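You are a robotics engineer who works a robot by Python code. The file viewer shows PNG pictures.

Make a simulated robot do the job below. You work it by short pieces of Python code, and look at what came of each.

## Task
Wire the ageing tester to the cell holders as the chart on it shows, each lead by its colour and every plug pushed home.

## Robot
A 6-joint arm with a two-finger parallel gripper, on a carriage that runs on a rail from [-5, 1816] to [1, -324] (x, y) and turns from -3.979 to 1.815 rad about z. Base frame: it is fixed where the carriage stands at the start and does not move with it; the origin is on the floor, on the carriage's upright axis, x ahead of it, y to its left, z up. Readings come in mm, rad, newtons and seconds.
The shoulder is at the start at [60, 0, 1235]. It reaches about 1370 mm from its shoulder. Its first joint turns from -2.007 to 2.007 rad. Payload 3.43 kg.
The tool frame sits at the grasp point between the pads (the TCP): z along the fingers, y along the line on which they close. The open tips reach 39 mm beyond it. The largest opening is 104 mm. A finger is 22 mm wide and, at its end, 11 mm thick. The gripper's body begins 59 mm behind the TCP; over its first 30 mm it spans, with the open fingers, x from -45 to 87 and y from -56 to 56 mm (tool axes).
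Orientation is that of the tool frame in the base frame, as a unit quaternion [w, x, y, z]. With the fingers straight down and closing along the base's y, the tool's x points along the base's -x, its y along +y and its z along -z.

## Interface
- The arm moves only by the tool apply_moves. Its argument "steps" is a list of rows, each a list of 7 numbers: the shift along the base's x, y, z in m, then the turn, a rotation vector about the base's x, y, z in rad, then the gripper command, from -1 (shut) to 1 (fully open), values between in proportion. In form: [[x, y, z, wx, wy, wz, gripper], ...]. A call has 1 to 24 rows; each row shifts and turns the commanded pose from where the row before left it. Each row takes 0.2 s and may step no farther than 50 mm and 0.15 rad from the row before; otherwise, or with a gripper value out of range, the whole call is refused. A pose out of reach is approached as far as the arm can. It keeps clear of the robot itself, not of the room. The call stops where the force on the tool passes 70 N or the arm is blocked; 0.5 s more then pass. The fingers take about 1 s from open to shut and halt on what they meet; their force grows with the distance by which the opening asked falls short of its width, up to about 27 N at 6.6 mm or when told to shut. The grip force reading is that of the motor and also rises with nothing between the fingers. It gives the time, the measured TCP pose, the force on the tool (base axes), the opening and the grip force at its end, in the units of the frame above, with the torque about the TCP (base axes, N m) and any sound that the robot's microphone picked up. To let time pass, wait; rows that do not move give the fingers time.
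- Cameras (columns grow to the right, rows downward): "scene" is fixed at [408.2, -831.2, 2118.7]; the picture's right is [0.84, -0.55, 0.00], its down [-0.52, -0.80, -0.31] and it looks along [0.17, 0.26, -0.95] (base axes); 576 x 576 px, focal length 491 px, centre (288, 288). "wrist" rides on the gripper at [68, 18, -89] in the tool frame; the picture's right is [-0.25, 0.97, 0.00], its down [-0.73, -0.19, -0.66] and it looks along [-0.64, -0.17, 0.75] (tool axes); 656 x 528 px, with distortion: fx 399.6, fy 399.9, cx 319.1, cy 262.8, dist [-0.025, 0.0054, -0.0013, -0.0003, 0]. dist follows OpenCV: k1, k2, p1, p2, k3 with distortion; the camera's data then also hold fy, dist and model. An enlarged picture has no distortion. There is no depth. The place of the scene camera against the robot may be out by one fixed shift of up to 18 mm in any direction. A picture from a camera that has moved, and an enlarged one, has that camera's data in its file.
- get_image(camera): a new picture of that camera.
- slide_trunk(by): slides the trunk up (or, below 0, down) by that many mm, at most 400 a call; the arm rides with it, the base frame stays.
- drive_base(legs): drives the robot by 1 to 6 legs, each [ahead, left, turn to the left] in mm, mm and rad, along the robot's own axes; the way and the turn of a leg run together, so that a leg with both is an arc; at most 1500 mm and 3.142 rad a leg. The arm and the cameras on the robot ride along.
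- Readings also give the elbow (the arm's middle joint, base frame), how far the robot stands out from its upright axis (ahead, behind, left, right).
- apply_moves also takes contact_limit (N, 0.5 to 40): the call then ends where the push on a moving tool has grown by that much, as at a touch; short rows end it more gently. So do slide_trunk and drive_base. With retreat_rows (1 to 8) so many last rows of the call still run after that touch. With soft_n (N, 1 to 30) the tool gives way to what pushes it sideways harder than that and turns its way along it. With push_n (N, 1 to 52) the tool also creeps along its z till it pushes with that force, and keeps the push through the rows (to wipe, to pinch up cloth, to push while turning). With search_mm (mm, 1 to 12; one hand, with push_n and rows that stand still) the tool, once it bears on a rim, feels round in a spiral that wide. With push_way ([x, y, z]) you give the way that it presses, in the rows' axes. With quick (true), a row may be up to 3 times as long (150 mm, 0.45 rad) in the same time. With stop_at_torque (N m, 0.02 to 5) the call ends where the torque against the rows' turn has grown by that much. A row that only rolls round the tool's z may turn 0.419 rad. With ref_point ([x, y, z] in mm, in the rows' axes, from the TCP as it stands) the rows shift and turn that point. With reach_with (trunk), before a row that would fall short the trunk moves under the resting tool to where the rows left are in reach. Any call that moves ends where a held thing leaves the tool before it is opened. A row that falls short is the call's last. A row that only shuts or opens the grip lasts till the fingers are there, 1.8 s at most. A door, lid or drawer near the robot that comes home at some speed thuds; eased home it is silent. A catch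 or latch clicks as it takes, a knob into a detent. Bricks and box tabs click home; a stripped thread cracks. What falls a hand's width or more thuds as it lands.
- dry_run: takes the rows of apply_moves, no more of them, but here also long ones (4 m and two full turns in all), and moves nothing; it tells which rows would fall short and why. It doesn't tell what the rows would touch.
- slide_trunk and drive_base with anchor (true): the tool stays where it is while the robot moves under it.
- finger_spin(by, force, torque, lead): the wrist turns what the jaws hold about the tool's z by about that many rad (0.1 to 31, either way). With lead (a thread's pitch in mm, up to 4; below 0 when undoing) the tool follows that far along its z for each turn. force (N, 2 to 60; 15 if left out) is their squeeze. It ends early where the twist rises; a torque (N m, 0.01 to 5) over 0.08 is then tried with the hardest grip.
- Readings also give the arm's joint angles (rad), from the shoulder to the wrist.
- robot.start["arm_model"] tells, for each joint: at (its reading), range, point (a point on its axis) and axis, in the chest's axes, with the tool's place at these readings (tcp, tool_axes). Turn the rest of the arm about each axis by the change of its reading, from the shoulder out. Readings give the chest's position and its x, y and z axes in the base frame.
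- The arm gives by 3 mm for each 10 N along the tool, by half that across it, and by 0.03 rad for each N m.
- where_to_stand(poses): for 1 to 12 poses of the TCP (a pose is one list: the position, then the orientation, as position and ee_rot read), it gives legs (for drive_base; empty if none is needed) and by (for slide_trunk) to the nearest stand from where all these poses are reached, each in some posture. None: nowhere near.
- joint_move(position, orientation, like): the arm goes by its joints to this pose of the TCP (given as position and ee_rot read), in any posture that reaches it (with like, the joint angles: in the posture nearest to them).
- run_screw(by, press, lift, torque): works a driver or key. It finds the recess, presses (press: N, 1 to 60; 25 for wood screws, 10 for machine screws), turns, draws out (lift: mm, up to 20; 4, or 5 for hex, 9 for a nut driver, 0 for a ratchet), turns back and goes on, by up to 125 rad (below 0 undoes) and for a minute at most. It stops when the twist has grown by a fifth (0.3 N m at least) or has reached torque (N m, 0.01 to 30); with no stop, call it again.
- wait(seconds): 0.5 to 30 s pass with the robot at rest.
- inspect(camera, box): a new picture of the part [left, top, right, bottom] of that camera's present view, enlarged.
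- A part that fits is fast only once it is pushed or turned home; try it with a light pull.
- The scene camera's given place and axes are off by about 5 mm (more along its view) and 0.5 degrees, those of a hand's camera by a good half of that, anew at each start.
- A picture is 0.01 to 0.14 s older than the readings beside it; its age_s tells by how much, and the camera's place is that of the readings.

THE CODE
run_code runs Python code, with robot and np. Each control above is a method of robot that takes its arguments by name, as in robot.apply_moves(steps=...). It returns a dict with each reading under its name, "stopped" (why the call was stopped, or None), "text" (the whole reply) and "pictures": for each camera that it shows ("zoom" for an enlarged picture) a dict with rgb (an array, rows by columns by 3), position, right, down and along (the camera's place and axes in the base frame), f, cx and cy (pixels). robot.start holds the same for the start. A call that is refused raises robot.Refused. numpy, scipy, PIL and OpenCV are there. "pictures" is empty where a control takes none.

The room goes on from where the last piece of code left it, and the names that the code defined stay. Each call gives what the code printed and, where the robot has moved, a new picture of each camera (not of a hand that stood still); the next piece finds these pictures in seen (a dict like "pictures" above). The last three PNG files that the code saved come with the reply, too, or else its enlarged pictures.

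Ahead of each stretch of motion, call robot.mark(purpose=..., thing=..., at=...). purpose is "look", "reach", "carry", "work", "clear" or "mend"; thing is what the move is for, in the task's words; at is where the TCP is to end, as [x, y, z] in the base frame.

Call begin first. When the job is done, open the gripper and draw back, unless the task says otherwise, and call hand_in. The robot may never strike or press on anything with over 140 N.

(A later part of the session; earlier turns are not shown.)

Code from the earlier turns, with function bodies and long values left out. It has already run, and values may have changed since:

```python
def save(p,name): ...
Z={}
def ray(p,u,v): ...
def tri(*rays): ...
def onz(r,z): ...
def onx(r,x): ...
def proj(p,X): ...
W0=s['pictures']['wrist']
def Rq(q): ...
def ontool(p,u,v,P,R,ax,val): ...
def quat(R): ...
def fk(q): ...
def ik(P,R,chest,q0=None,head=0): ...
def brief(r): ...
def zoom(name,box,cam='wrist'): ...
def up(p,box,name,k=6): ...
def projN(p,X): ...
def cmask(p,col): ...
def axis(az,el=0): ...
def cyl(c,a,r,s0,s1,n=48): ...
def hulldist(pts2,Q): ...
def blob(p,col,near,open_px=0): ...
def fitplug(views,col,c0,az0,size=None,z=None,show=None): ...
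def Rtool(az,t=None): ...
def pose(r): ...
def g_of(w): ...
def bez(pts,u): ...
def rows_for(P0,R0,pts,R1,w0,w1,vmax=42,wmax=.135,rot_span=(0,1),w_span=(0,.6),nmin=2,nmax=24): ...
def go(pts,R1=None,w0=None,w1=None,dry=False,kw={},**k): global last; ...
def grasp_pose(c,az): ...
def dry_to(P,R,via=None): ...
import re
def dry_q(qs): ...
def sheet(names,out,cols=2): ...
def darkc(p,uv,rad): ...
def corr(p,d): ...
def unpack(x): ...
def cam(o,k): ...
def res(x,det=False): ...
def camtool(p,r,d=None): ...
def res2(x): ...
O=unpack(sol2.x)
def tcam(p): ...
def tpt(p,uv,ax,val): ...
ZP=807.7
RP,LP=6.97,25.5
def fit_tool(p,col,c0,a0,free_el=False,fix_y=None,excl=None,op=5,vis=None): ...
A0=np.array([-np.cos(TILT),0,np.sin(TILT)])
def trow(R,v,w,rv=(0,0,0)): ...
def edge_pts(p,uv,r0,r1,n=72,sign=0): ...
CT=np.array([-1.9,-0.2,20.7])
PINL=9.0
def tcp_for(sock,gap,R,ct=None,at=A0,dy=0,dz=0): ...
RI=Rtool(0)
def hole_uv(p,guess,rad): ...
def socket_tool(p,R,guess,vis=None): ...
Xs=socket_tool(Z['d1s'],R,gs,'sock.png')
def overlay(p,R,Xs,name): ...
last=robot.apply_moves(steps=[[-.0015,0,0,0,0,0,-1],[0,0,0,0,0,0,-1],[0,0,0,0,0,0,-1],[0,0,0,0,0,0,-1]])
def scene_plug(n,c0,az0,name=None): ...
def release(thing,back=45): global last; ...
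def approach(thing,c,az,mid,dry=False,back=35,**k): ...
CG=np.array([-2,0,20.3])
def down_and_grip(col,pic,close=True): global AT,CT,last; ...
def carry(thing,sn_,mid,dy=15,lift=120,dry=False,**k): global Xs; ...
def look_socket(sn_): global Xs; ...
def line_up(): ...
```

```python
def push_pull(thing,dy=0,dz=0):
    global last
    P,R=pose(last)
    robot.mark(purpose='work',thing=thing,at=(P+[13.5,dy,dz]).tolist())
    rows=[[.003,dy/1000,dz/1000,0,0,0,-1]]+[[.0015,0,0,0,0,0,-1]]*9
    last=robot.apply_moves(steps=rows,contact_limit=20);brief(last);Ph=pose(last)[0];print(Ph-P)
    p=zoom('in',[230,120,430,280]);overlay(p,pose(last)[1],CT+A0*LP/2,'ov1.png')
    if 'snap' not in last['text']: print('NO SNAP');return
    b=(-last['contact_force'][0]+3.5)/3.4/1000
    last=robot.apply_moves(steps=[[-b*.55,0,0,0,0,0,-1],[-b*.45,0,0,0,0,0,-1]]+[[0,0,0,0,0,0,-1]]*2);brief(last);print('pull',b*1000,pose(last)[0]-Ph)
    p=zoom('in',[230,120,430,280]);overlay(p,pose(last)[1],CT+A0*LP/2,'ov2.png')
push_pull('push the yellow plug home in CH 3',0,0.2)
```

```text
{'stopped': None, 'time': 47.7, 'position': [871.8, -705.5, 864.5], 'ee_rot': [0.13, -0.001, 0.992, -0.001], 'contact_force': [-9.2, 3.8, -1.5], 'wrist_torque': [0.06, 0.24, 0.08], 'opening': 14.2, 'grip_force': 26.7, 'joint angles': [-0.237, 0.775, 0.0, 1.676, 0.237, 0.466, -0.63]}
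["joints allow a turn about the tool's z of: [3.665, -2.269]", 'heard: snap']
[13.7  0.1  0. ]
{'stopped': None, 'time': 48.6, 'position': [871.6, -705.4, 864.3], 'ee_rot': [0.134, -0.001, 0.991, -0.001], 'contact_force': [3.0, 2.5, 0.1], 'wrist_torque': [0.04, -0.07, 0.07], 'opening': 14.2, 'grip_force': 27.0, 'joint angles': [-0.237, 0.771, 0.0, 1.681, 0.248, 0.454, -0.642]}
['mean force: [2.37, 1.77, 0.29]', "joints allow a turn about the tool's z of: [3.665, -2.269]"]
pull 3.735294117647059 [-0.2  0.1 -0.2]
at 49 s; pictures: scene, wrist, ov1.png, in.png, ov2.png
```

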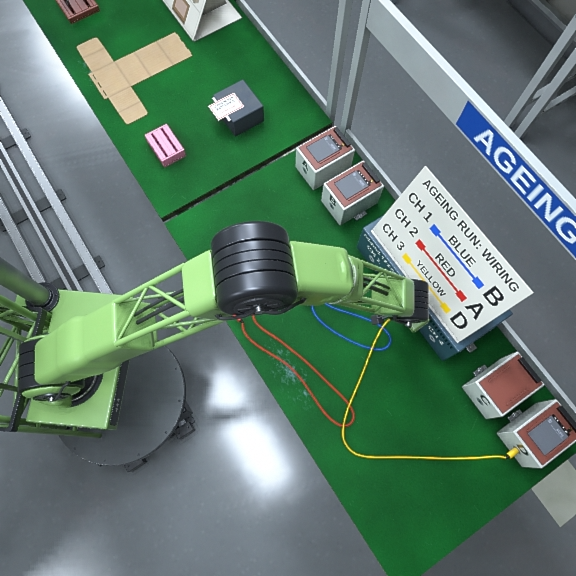

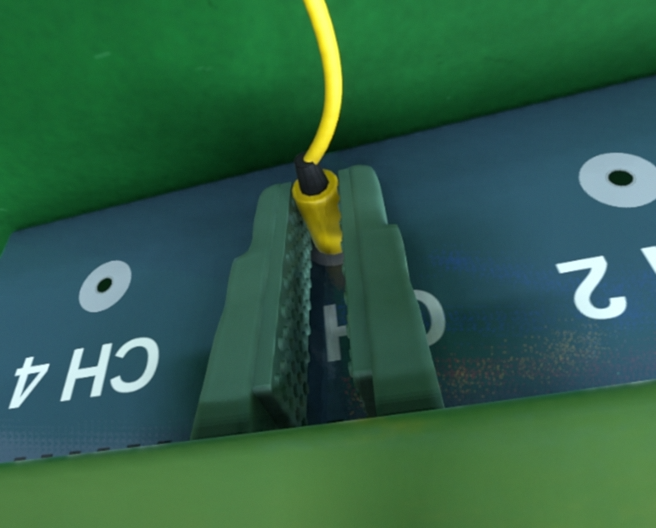

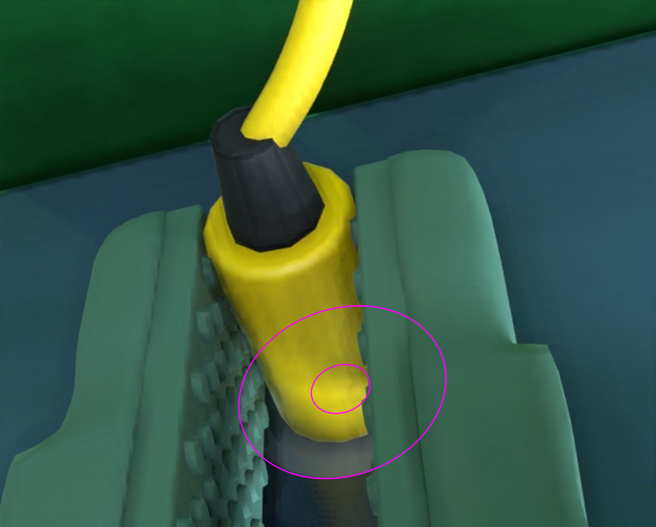

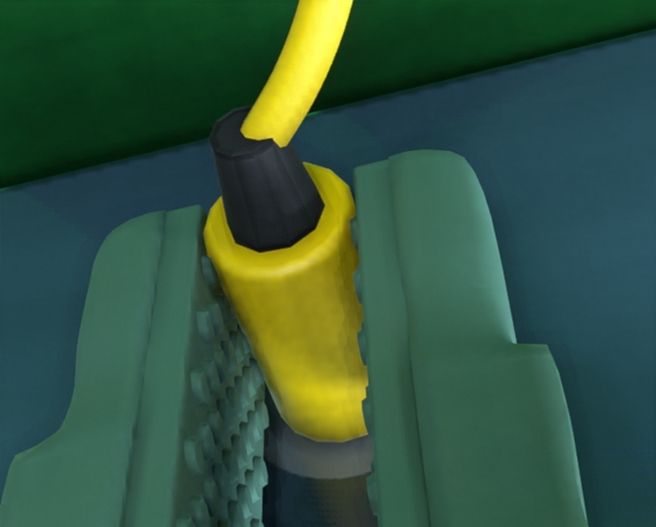

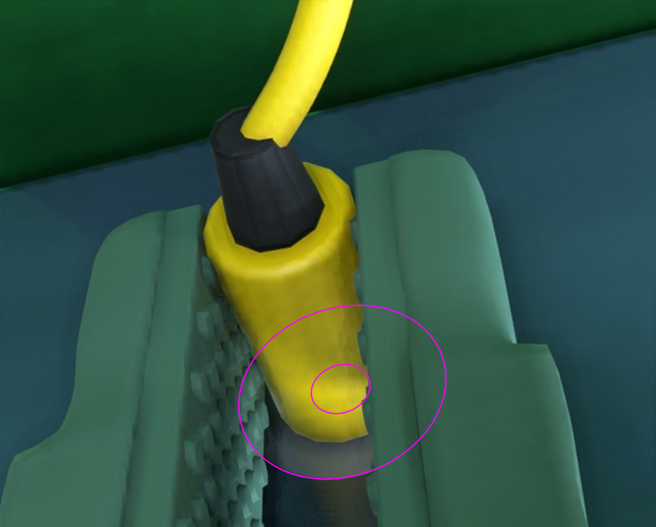

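```python
release('yellow plug in CH 3')
for sg in (1,-1):
    qs=[[0,0.6,0,1.9,0,0.6,0]]+[[sg*(0.28+0.01*i),0.6,0,1.9,0,0.6,0] for i in range(0,18)]
    t=dry_q(qs);m=re.search(r'row (\d+)',t);print(sg,0.28+0.01*(int(m.group(1))-2) if m else t)
ch=np.array(last['chest position']);print(ch,last['robot x, y, heading'])
tt=[('A',tcp_for(O['so']['A'],-9,RI),RI),('Apre',tcp_for(O['so']['A'],45,RI,dy=15,dz=3),RI),('Apre2',tcp_for(O['so']['A'],45,RI,dy=-8,dz=3),RI),('2pre',tcp_for(O['so']['2'],45,RI,dy=15),RI)]
for n in ('r1','r2','b1','b2'):
    Pg,Rg=grasp_pose([*O['p'][n][:2],ZP],O['p'][n][2]);tt+=[(n,Pg,Rg),(n+'pre',Pg-Rg[:,2]*100,Rg)]
for h in (-0.664,-0.12):
    for n,p,R in tt: print(h,n,*ik(p,R,ch,q0=[0.,0.7,0,1.9,0.3,0.5,-2.3 if n[0] in 'rb' else 0],head=h))
```

```text
{'stopped': None, 'time': 50.3, 'position': [859.1, -706.1, 907.3], 'ee_rot': [0.134, -0.001, 0.991, -0.001], 'contact_force': [0.2, -0.1, -0.2], 'wrist_torque': [0.01, 0.02, 0.0], 'opening': 20.8, 'grip_force': 0.1, 'joint angles': [-0.23, 0.717, 0.0, 1.688, 0.23, 0.501, -0.627]}
["joints allow a turn about the tool's z of: [3.491, -2.269]"]
1 0.38
-1 0.38
[   1.4 -318.8  934.7] [-0.7, -318.7, -0.663]
-0.664 A [-0.8756  0.7128  0.      1.8325 -0.1618  0.3443  0.3569] 2.1192776409409955e-13
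-0.664 Apre [-0.911   0.6651  0.      1.9493 -0.231   0.2801  0.4611] 4.448812888629644e-13
-0.664 Apre2 [-0.8804  0.6605  0.      1.9617 -0.2106  0.2692  0.4123] 3.5794118087982533e-13
-0.664 2pre [-0.3326  0.6862  0.      1.9036  0.2755  0.3149 -0.5836] 4.4429769914400364e-13
-0.664 r1 [-0.3261  0.5701  0.      2.5082  0.835   0.3004 -2.9591] 1.841777082808681e-11
-0.664 r1pre [-0.2823  0.3992  0.      2.419   0.4452  0.5175 -2.5844] 2.2552526389849435e-13
-0.664 r2 [-0.3676  0.5831  0.      2.4342  0.7408  0.3404 -2.8125] 2.3764526774513115e-13
-0.664 r2pre [-0.3255  0.4256  0.      2.3503  0.4345  0.5491 -2.5208] 1.2199220841279826e-13
-0.664 b1 [-0.3391  0.6825  0.      2.0629  0.3211  0.6102 -2.6516] 2.8097823343933314e-13
-0.664 b1pre [-0.3136  0.5777  0.      1.9736  0.248   0.7999 -2.5855] 3.432065641897854e-13
-0.664 b2 [-0.3794  0.7038  0.      1.9971  0.3177  0.6471 -2.6007] 3.399832618327237e-11
-0.664 b2pre [-0.3538  0.6044  0.      1.9093  0.2515  0.8304 -2.5413] 3.500234190264948e-13
-0.12 A [-0.2969  0.6964  0.      1.876  -0.1478  0.3146  0.3115] 2.482439098731226e-13
-0.12 Apre [-0.3308  0.649   0.      1.993  -0.2215  0.2492  0.4185] 2.6787627461589793e-13
-0.12 Apre2 [-0.2992  0.6453  0.      2.0033 -0.1956  0.2397  0.3632] 1.1323195644764926e-13
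-0.12 2pre [ 0.2542  0.6851  0.      1.9066  0.306   0.3195 -0.6541] 1.4183378324402926e-13
-0.12 r1 [ 0.2841  0.5698  0.      2.5096  0.781   0.3025 -2.9718] 2.3024485686997935e-13
-0.12 r1pre [ 0.326   0.3997  0.      2.4176  0.4159  0.5268 -2.621 ] 3.16529209438444e-13
-0.12 r2 [ 0.2382  0.5823  0.      2.4386  0.702   0.3427 -2.8365] 2.534358647798705e-13
-0.12 r2pre [ 0.2788  0.425   0.      2.3519  0.4106  0.557  -2.559 ] 2.7282438499478936e-13
-0.12 b1 [ 0.2515  0.6814  0.      2.0661  0.3033  0.6136 -2.6825] 1.3906205943450596e-12
-0.12 b1pre [ 0.2758  0.5772  0.      1.975   0.2341  0.8052 -2.6199] 1.670019207650703e-13
-0.12 b2 [ 0.2093  0.7017  0.      2.0035  0.3029  0.6488 -2.6328] 4.60565416636022e-13
-0.12 b2pre [ 0.2338  0.6026  0.      1.9139  0.2393  0.8341 -2.5757] 1.801731751597242e-11
at 50 s; pictures: scene, wrist
```

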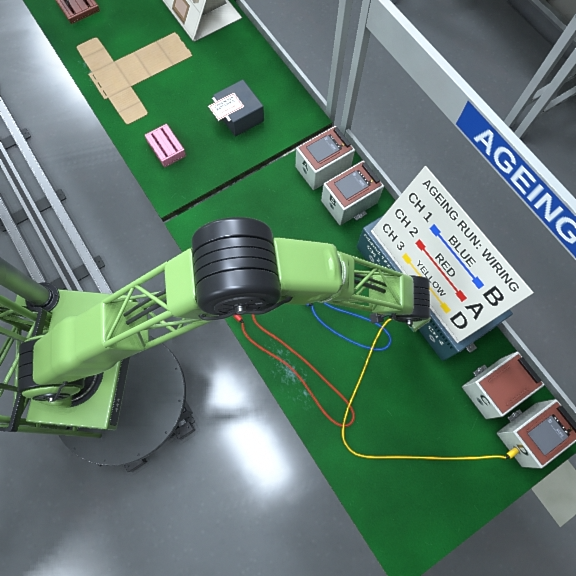

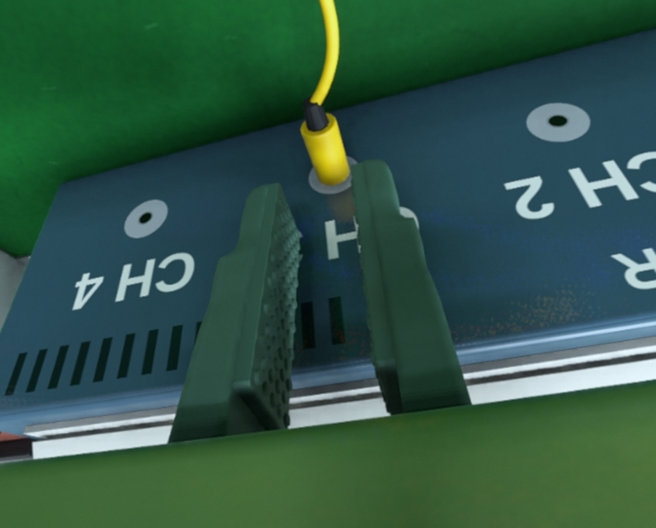

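```python
c=np.array([*O['p']['b2'][:2],ZP]);az=O['p']['b2'][2]
Pg,Rg=grasp_pose(c,az)
robot.mark(purpose='reach',thing='blue lead, first plug',at=Pg.tolist())
P,R=pose(last);Pa=Pg-Rg[:,2]*110+[0,-15,0];print(Pa)
pts=[P+[-70,5,35],[745,-620,950],Pa]
rows=rows_for(P,R,pts,Rg,21,21,rot_span=(.12,1));t=robot.dry_run(steps=rows)['text'];print(len(rows),t)
if 'every row' in t:
    go(pts,Rg,21,21,rot_span=(.12,1))
    last=robot.drive_base(legs=[[0,0,0.535]],anchor=True);print(last['text'])
```

```text
[ 727.4275 -549.0365  933.4635]
18 every row is in reach
{'stopped': None, 'time': 54.4, 'position': [727.8, -550.8, 933.7], 'ee_rot': [-0.068, 0.845, -0.519, -0.109], 'contact_force': [0.2, 0.5, -0.7], 'wrist_torque': [0.02, 0.0, -0.03], 'opening': 20.8, 'grip_force': 0.1, 'joint angles': [-0.333, 0.6, 0.0, 1.887, 0.241, 0.855, -2.546]}
["joints allow a turn about the tool's z of: [5.411, -0.349]"]
rows 18 err [ 0.3725 -1.7635  0.2365] [-0.0029 -0.0035 -0.0023]
time: 59.1
position: [728.1, -550.5, 934.2]
ee_rot: [-0.068, 0.846, -0.518, -0.109]
contact_force: [0.8, 0.5, -0.5]
wrist_torque: [0.05, 0.0, 0.0]
opening: 20.8
grip_force: 0.0
joint angles: [0.244, 0.599, 0.0, 1.89, 0.227, 0.86, -2.583]
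elbow: [457.7, -484.4, 1477.4]
trunk travel left (down, up): [-550.0, 440.0]
robot x, y, heading: [0.3, -319.0, -0.129]
stands out: [855.0, 451.0, 2362.0, 251.0]
chest position: [1.3, -318.8, 934.8]
chest axes: [[0.9913, -0.1312, -0.0001], [0.1312, 0.9913, 0.0001], [0.0001, -0.0001, 1.0]]
at 59 s; pictures: scene, wrist
```

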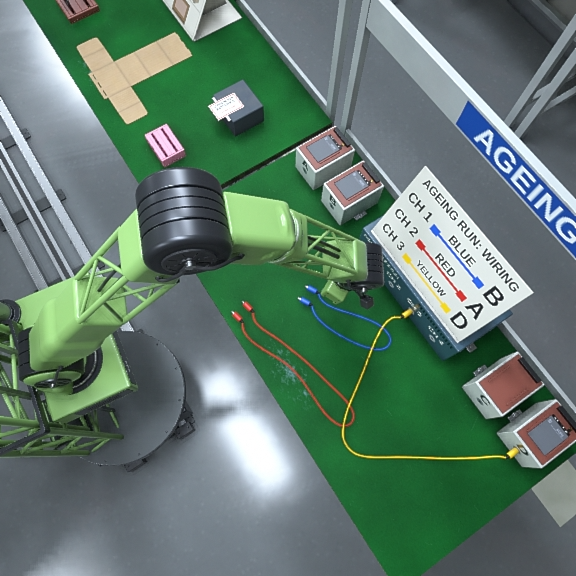

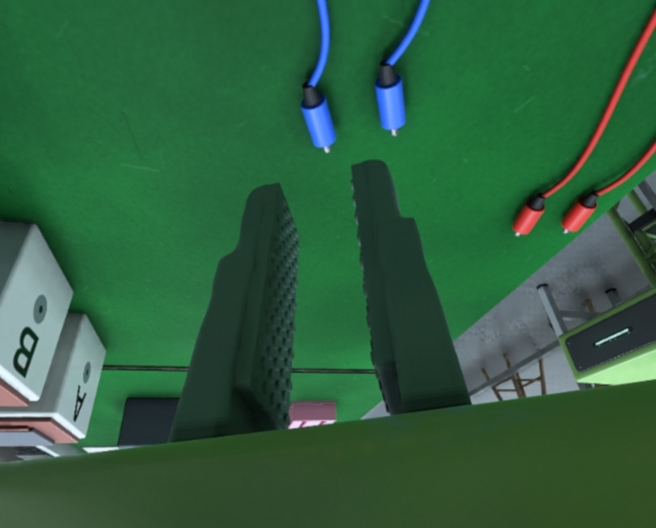

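```python
P,R=pose(last)
p=zoom('b',[260,65,400,177]);ct,a,ang,rms=fit_tool(p,'b',R.T@(c-P),A0);print(ct,ang,rms,P+R@ct,c)
c=(c+P+R@ct)/2;c[2]=ZP
Pg,Rg=grasp_pose(c,az);Pp=Pg-Rg[:,2]*35
go([Pp-Rg[:,2]*30,Pp],Rg,21,21,vmax=30)
zoom('g1',[230,60,430,220]);print(fit_tool(Z['g1'],'b',CG+[0,0,35],A0,vis='fit.png'))
```

```text
[-17.6252  -5.8739 134.6973] [ 0.0061 -0.0003] 0.08803816220146576 [ 710.2348 -501.9611  808.449 ] [ 711.2214 -502.2289  807.7   ]
{'stopped': None, 'time': 60.6, 'position': [717.8, -515.9, 860.3], 'ee_rot': [-0.068, 0.846, -0.518, -0.109], 'contact_force': [-1.3, 0.1, 0.1], 'wrist_torque': [0.02, -0.01, -0.01], 'opening': 20.8, 'grip_force': 0.1, 'joint angles': [0.204, 0.663, 0.0, 1.979, 0.278, 0.705, -2.609]}
["joints allow a turn about the tool's z of: [5.585, -0.349]"]
rows 5 err [-0.3219  0.7068 -0.7191] [-0.0028 -0.0038  0.0005]
(array([-2.166 ,  0.1992, 55.7065]), array([-0.9658,  0.0054,  0.2592]), array([ 0.0054, -0.0004]), np.float64(0.08210854058919029))
at 61 s; pictures: scene, wrist, b.png, g1.png, fit.png
```

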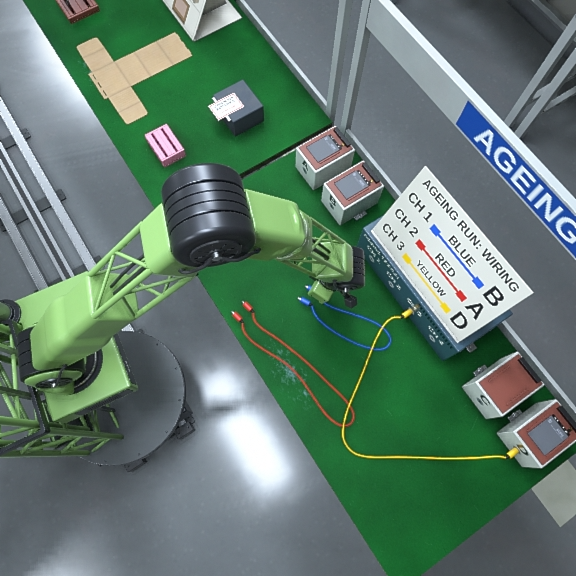

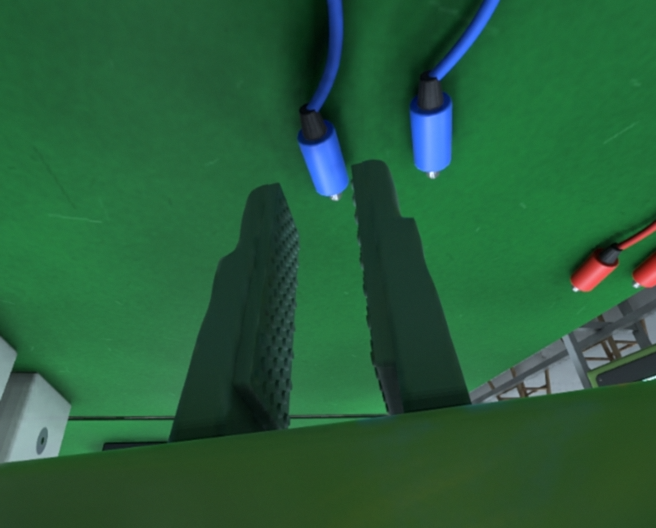

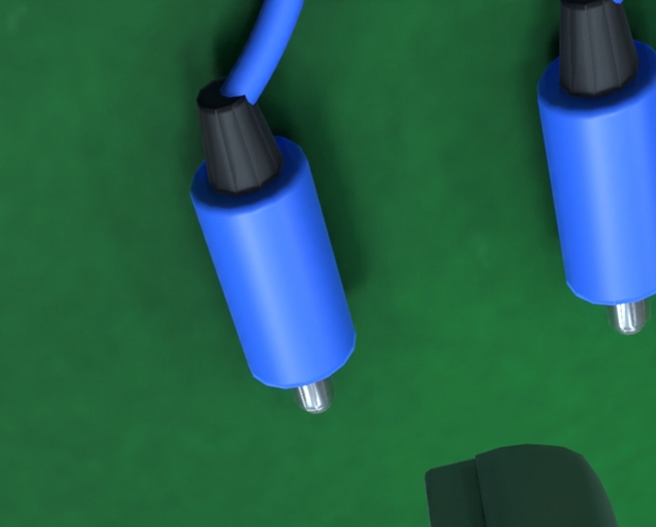

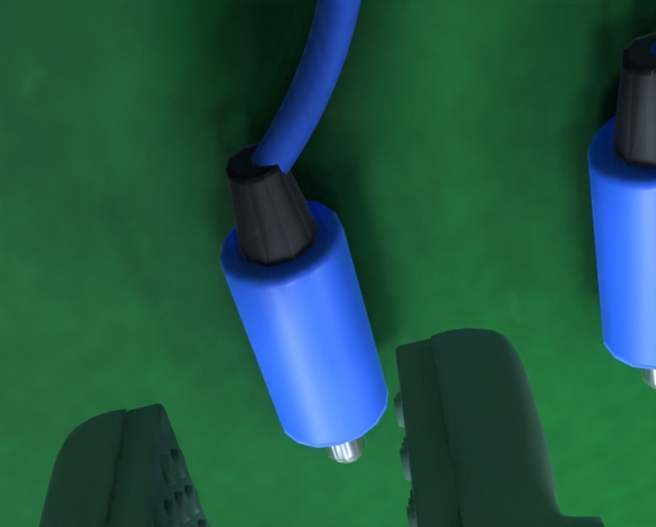

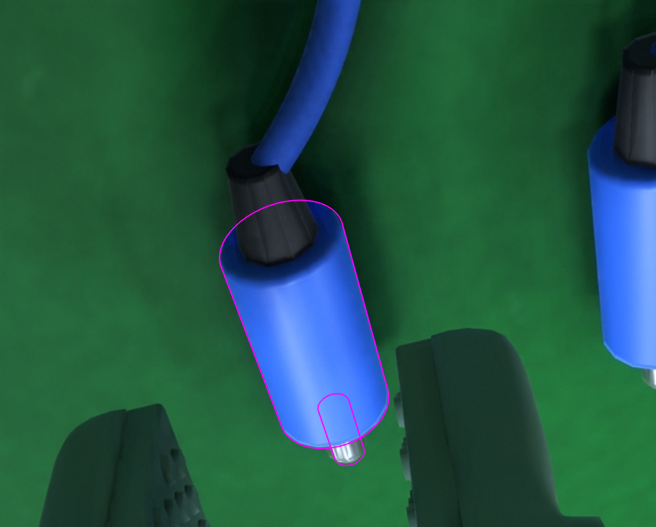

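```python
down_and_grip('b',Z['g1']);CT[1]=-0.2
```

```text
plug in tool [-2.166   0.1992 55.7065] [ 0.0054 -0.0004] 0.08210854058919029
{'stopped': "stopped in row 5: the force on the tool changed by as much as was asked; the commanded pose now lies on the row's line, as far along as the tool got", 'time': 63.3, 'position': [713.0, -507.3, 826.9], 'ee_rot': [-0.068, 0.846, -0.518, -0.109], 'contact_force': [-0.7, 0.0, -0.6], 'wrist_torque': [0.01, 0.01, 0.02], 'opening': 20.8, 'grip_force': 0.2, 'joint angles': [0.195, 0.702, 0.0, 2.007, 0.305, 0.641, -2.634]}
["joints allow a turn about the tool's z of: [5.585, -0.349]", "stopped in row 5: the force on the tool changed by as much as was asked; the commanded pose now lies on the row's line, as far along as the tool got"]
before closing [-3.0582 -0.0443 20.9753] [ 0.0068 -0.0002] 0.08508346272501525
{'stopped': None, 'time': 64.1, 'position': [713.0, -507.3, 826.8], 'ee_rot': [-0.068, 0.846, -0.518, -0.109], 'contact_force': [0.2, 0.4, 0.7], 'wrist_torque': [-0.02, 0.01, -0.02], 'opening': 14.2, 'grip_force': 26.6, 'joint angles': [0.195, 0.702, 0.0, 2.007, 0.305, 0.641, -2.634]}
['mean force: [0.27, 0.13, -0.15]', "joints allow a turn about the tool's z of: [5.585, -0.349]"]
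at 64 s; pictures: scene, wrist, pre.png, held.png, cmp.png
```

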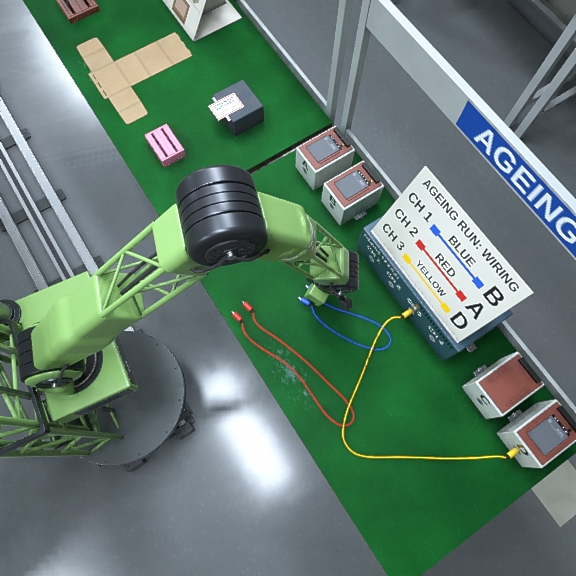

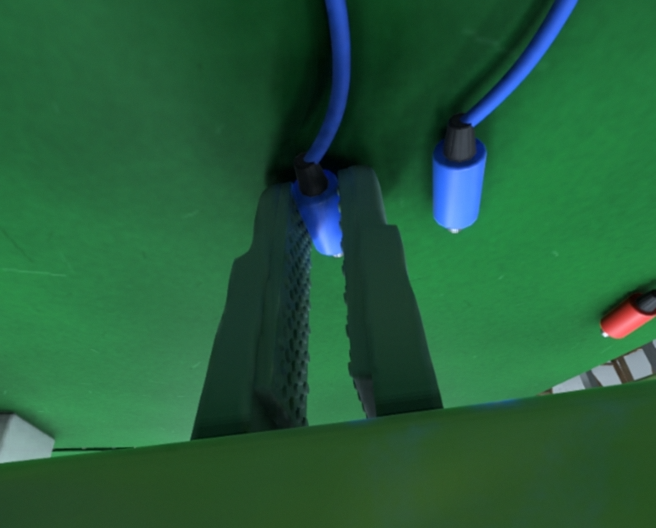

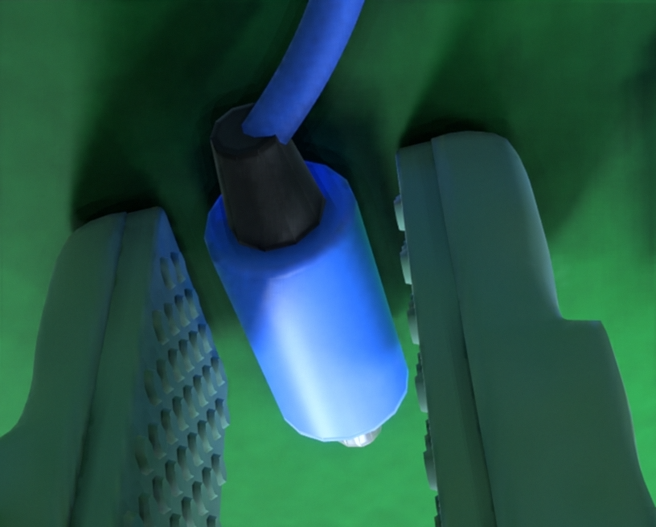

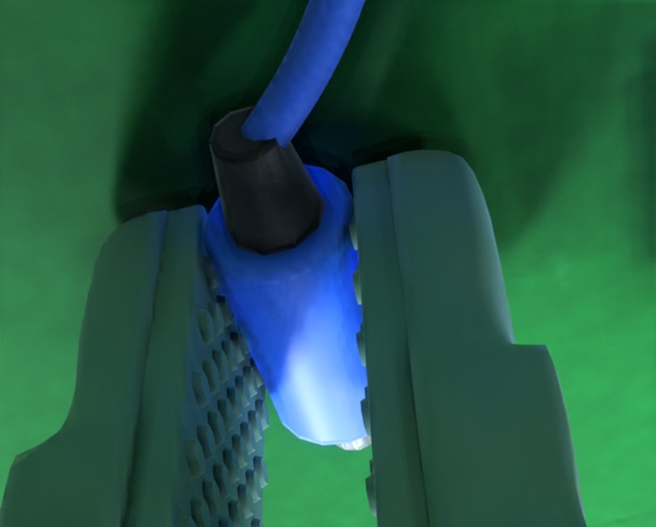

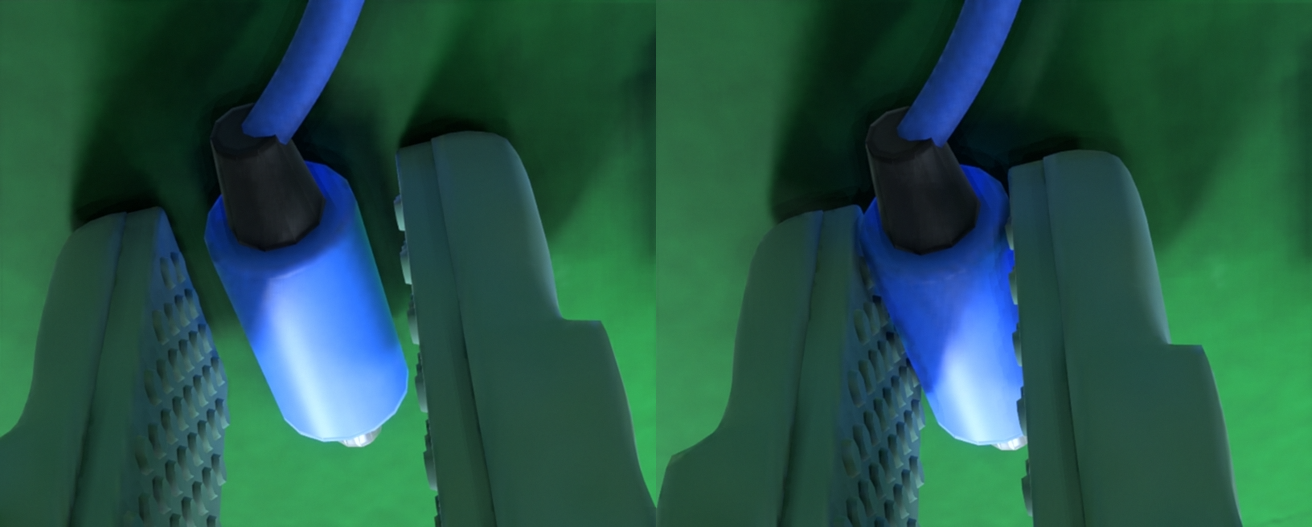

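```python
CT[2]-=0.4
def carry(thing,sn_,ctrl,dy=15,dry=False,**k):
    sock=O['so'][sn_];P,R=pose(last);T=tcp_for(sock,45,RI,dy=dy,dz=3)
    robot.mark(purpose='carry',thing=thing,at=tcp_for(sock,0,RI).tolist())
    pts=ctrl(P,T)+[T]
    k=dict(dict(rot_span=(.08,.85),vmax=36),**k)
    rows=rows_for(P,R,pts,RI,0,0,**k);t=robot.dry_run(steps=rows[:24])['text'];print(len(rows),t)
    print([bez([P]+pts,u).round().tolist() for u in np.linspace(0,1,9)])
    if dry or 'every row' not in t: return
    go(pts,RI,0,0,**k);look_socket(sn_)
carry('blue lead, first plug to CH 1','1',lambda P,T:[P+[0,0,75],T+[-35,0,35]],rot_span=(.14,.97))
```

```text
19 every row is in reach
[[713.0, -507.0, 827.0], [716.0, -507.0, 852.0], [724.0, -508.0, 870.0], [737.0, -509.0, 882.0], [752.0, -509.0, 888.0], [769.0, -510.0, 890.0], [786.0, -511.0, 886.0], [802.0, -511.0, 879.0], [817.0, -511.0, 867.0]]
{'stopped': None, 'time': 68.5, 'position': [817.2, -513.7, 865.2], 'ee_rot': [0.133, -0.001, 0.991, 0.0], 'contact_force': [0.0, 0.1, -0.4], 'wrist_torque': [-0.04, 0.0, 0.0], 'opening': 14.2, 'grip_force': 26.8, 'joint angles': [0.129, 0.66, 0.0, 1.972, 0.274, 0.262, -0.52]}
["joints allow a turn about the tool's z of: [3.491, -2.443]"]
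rows 19 err [ 0.2898 -2.5685 -2.1911] [-0.0003 -0.005   0.002 ]
ring fit [ 0.0315  0.1401 11.125 ] 56 on prior plane [-66.5762 -13.5575  39.7943]
guess [-66.8248 -12.7743  38.8906] socket [-66.2768 -13.4908  39.5151] [ 891.5769 -527.0488  844.5618]
at 69 s; pictures: scene, wrist, s.png, cmp.png, sock.png
```

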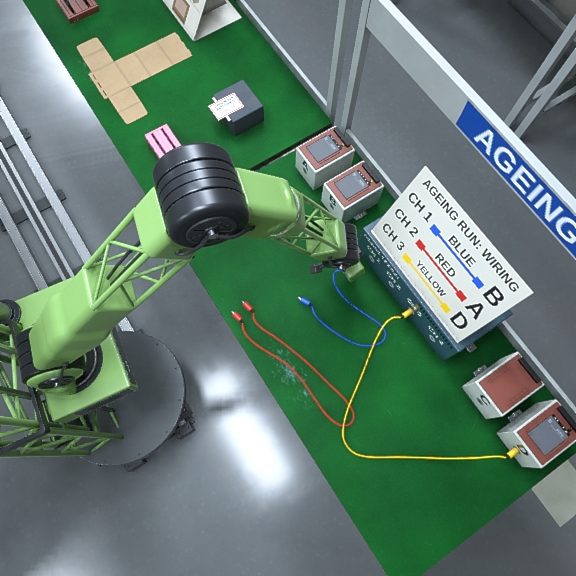

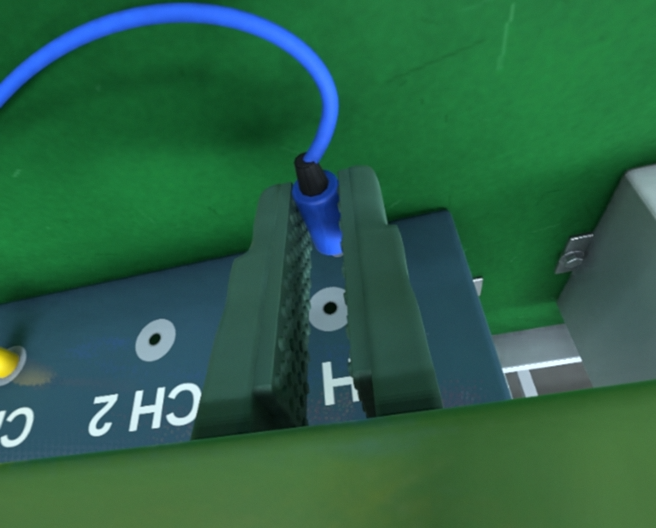

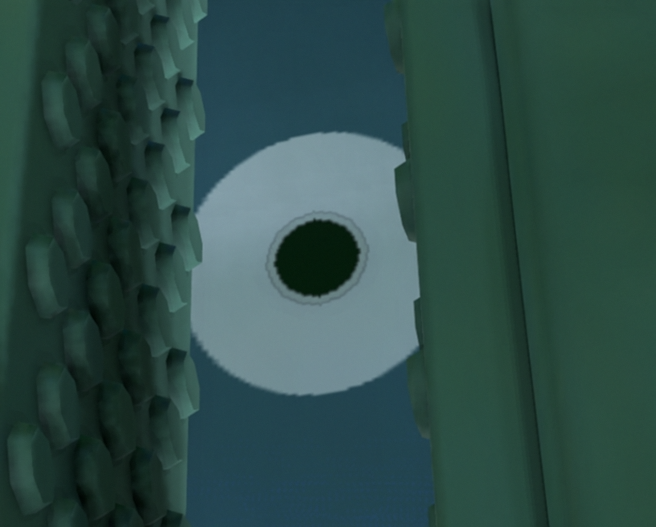

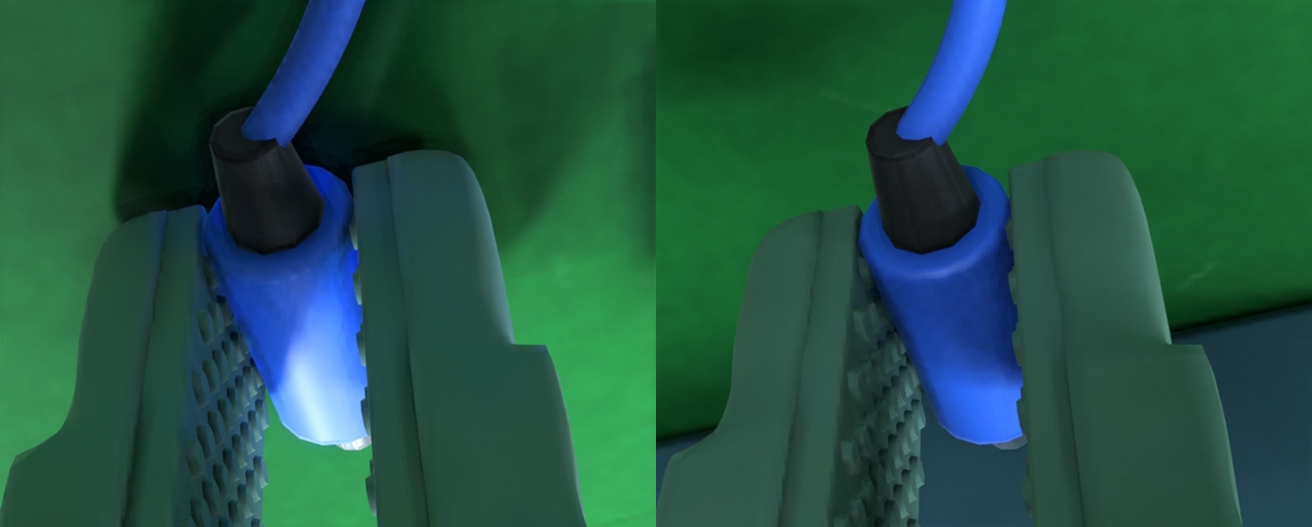

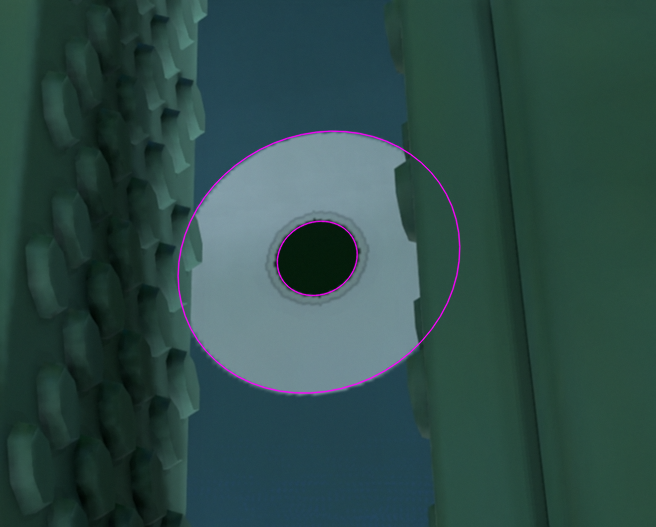

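```python
line_up()
```

```text
[ 44.2518 -13.2035  -1.7067]
{'stopped': None, 'time': 70.1, 'position': [858.9, -526.3, 865.4], 'ee_rot': [0.133, -0.001, 0.991, 0.0], 'contact_force': [0.2, 0.0, -0.4], 'wrist_torque': [0.0, 0.0, 0.0], 'opening': 14.2, 'grip_force': 26.7, 'joint angles': [0.133, 0.7, 0.0, 1.869, 0.227, 0.323, -0.473]}
["joints allow a turn about the tool's z of: [3.491, -2.443]"]
rows 6 err [1.4482 0.6035 1.9067] [0. 0. 0.]
at 70 s; pictures: scene, wrist, lu.png, ov.png
```

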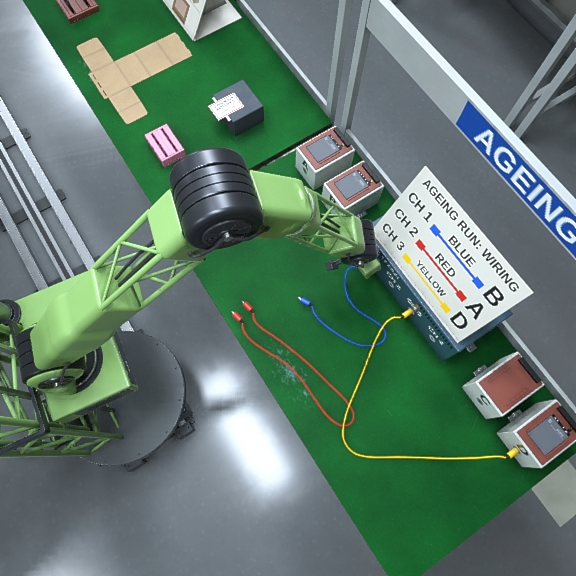

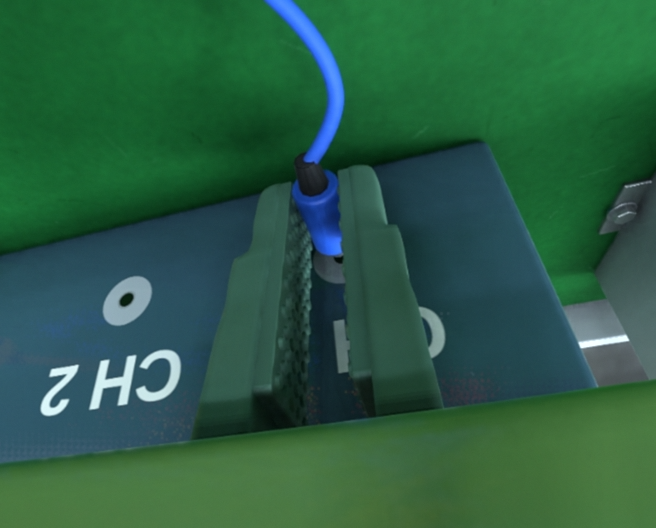

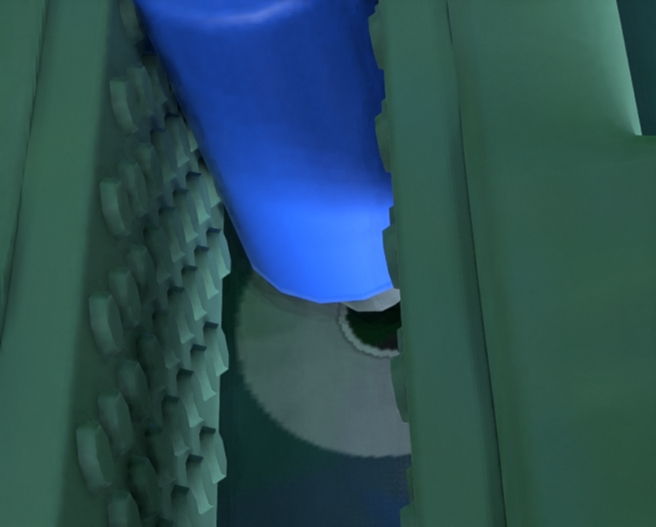

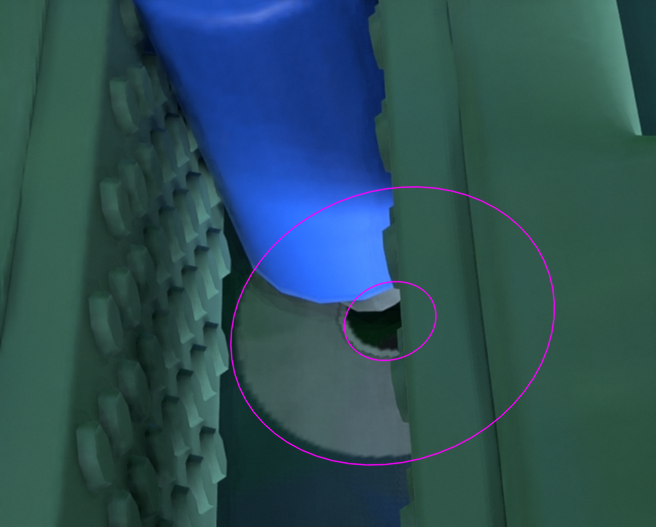

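```python
def by_neighbour(sn_,nb):
    P,R=pose(last);TIP=CT+A0*(LP/2+PINL);off=R.T@(O['so'][nb]-O['so'][sn_])
    gs=TIP+4*A0+off;uv=projN(tcam(W0),gs)
    p=zoom('s',[int(uv[0]-55),int(uv[1]-44),int(uv[0]+55),int(uv[1]+44)])
    X=socket_tool(p,R,gs,'sock.png');D=R@(X-off-TIP);print('socket minus pin',D);return D
by_neighbour('1','2');pass
```

```text
ring fit [ 0.2982  0.202  11.1211] 70 on prior plane [-27.7831 -90.1295  27.9838]
socket minus pin [ 3.7707  0.1556 -0.578 ]
at 70 s; pictures: s.png, sock.png
```

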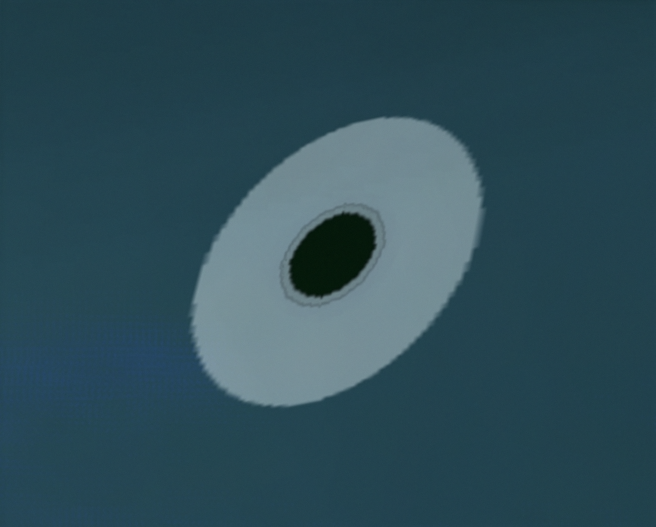

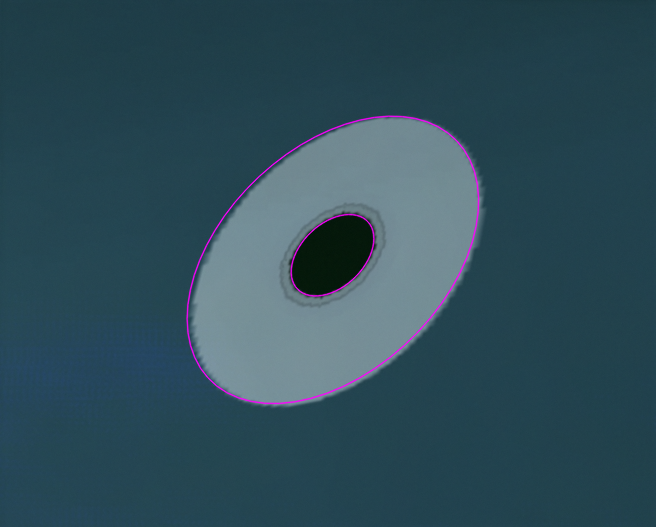

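```python
push_pull('push the blue plug home in CH 1',0.15,-0.55)
```

```text
{'stopped': None, 'time': 72.4, 'position': [872.0, -525.8, 865.3], 'ee_rot': [0.13, -0.001, 0.992, 0.001], 'contact_force': [-8.4, -0.2, -1.0], 'wrist_torque': [-0.02, 0.16, -0.05], 'opening': 14.2, 'grip_force': 26.7, 'joint angles': [0.126, 0.714, 0.0, 1.836, 0.199, 0.347, -0.44]}
["joints allow a turn about the tool's z of: [3.491, -2.443]", 'heard: snap']
[13.1  0.5 -0.1]
{'stopped': None, 'time': 73.3, 'position': [872.0, -525.7, 865.1], 'ee_rot': [0.135, -0.002, 0.991, 0.0], 'contact_force': [4.0, -2.9, -0.2], 'wrist_torque': [-0.05, -0.03, -0.03], 'opening': 14.2, 'grip_force': 26.7, 'joint angles': [0.127, 0.712, 0.0, 1.841, 0.209, 0.333, -0.449]}
['mean force: [3.29, -2.88, -0.08]', "joints allow a turn about the tool's z of: [3.491, -2.443]"]
pull 3.5 [ 0.   0.1 -0.2]
at 73 s; pictures: scene, wrist, ov1.png, in.png, ov2.png
```

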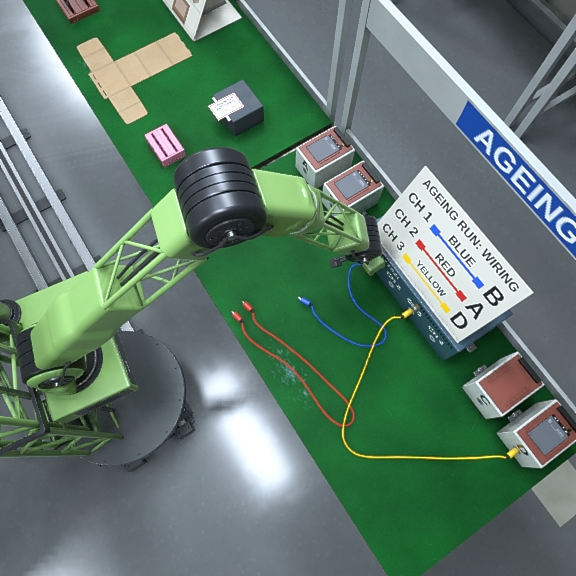

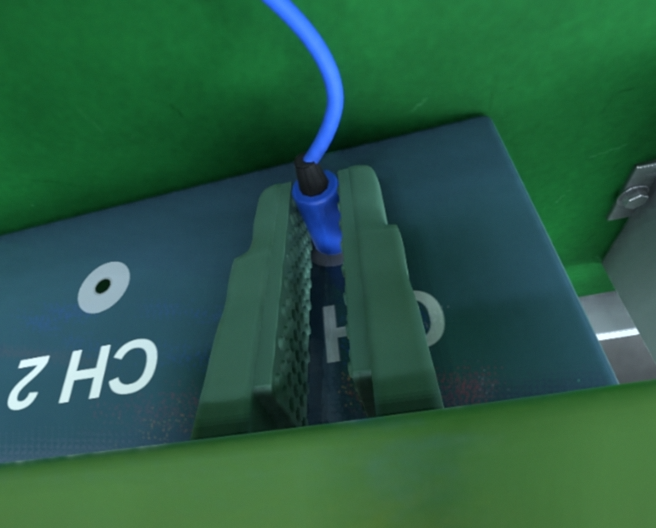

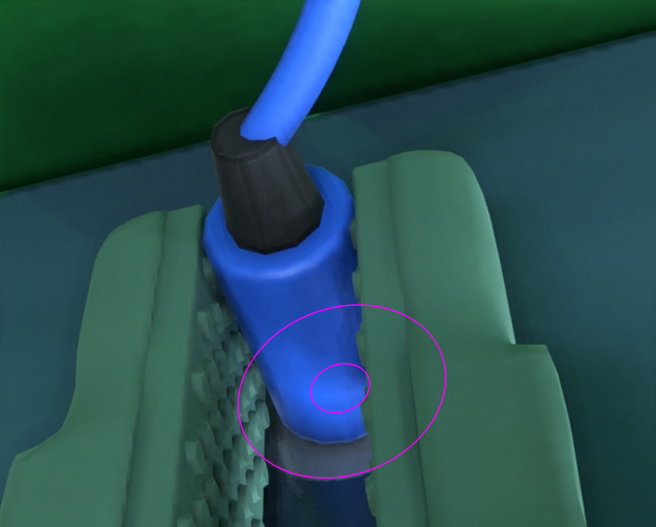

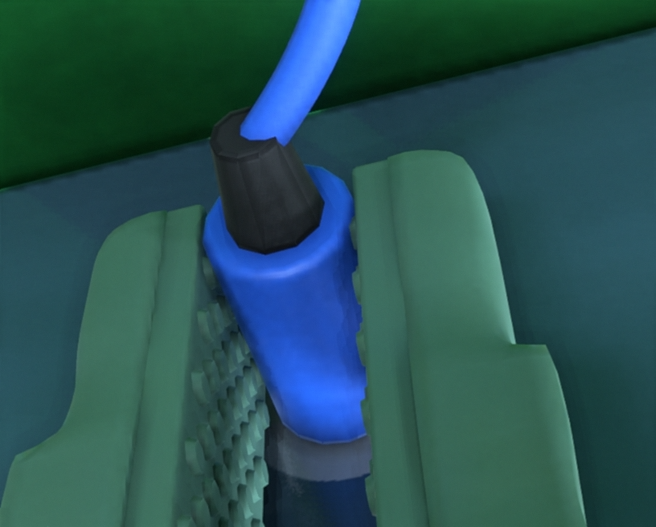

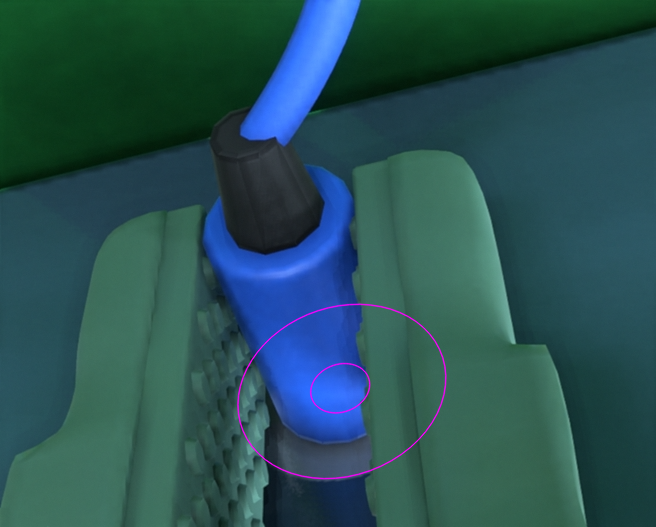

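```python
c,az=scene_plug('b1',[*O['p']['b1'][:2],ZP],O['p']['b1'][2]);print(O['p']['b1'])
release('blue plug in CH 1')
P,R=pose(last)
def approach(thing,c,az,ctrl,dry=False,back=35,**k):
    Pg,Rg=grasp_pose(c,az);Pp=Pg-Rg[:,2]*back;P,R=pose(last)
    robot.mark(purpose='reach',thing=thing,at=Pg.tolist())
    pts=ctrl(P,Pp,Rg[:,2])+[Pp];k=dict(dict(rot_span=(.08,.95)),**k)
    rows=rows_for(P,R,pts,Rg,21,21,**k)
    t=robot.dry_run(steps=rows[:24])['text'];print(len(rows),t)
    if not dry and 'every row' in t:
        go(pts,Rg,21,21,**k);zoom('g1',[230,60,430,220])
approach('blue lead, second plug',c,az,lambda P,Pp,z:[P+[-70,0,15],Pp-z*55])
print(fit_tool(Z['g1'],'b',CG+[0,0,35],A0,vis='fit.png'))
```

```text
b1 [ 675.3577 -520.7348  807.7   ] 116.26514424126894 0.17547833402018775
[ 675.4237 -520.819     2.0431]
{'stopped': None, 'time': 75.4, 'position': [858.1, -525.7, 909.3], 'ee_rot': [0.132, 0.0, 0.991, 0.002], 'contact_force': [0.2, -0.1, 0.4], 'wrist_torque': [0.01, 0.01, 0.01], 'opening': 20.5, 'grip_force': 0.0, 'joint angles': [0.133, 0.651, 0.0, 1.847, 0.188, 0.394, -0.429]}
["joints allow a turn about the tool's z of: [3.316, -2.618]"]
18 every row is in reach
{'stopped': None, 'time': 79.4, 'position': [682.3, -535.3, 859.8], 'ee_rot': [-0.072, 0.84, -0.525, -0.113], 'contact_force': [0.2, 0.0, 0.1], 'wrist_torque': [0.01, -0.02, 0.01], 'opening': 20.5, 'grip_force': 0.1, 'joint angles': [0.251, 0.646, 0.0, 2.037, 0.288, 0.681, -2.651]}
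["joints allow a turn about the tool's z of: [5.585, -0.349]"]
rows 18 err [-0.2651  0.0401 -1.2191] [ 0.0074  0.001  -0.0051]
(array([-3.6353,  0.77  , 55.3596]), array([-0.9658,  0.0064,  0.2594]), array([ 0.0064, -0.0006]), np.float64(0.1022272608554533))
at 79 s; pictures: scene, wrist, sp.png, g1.png, fit.png
```

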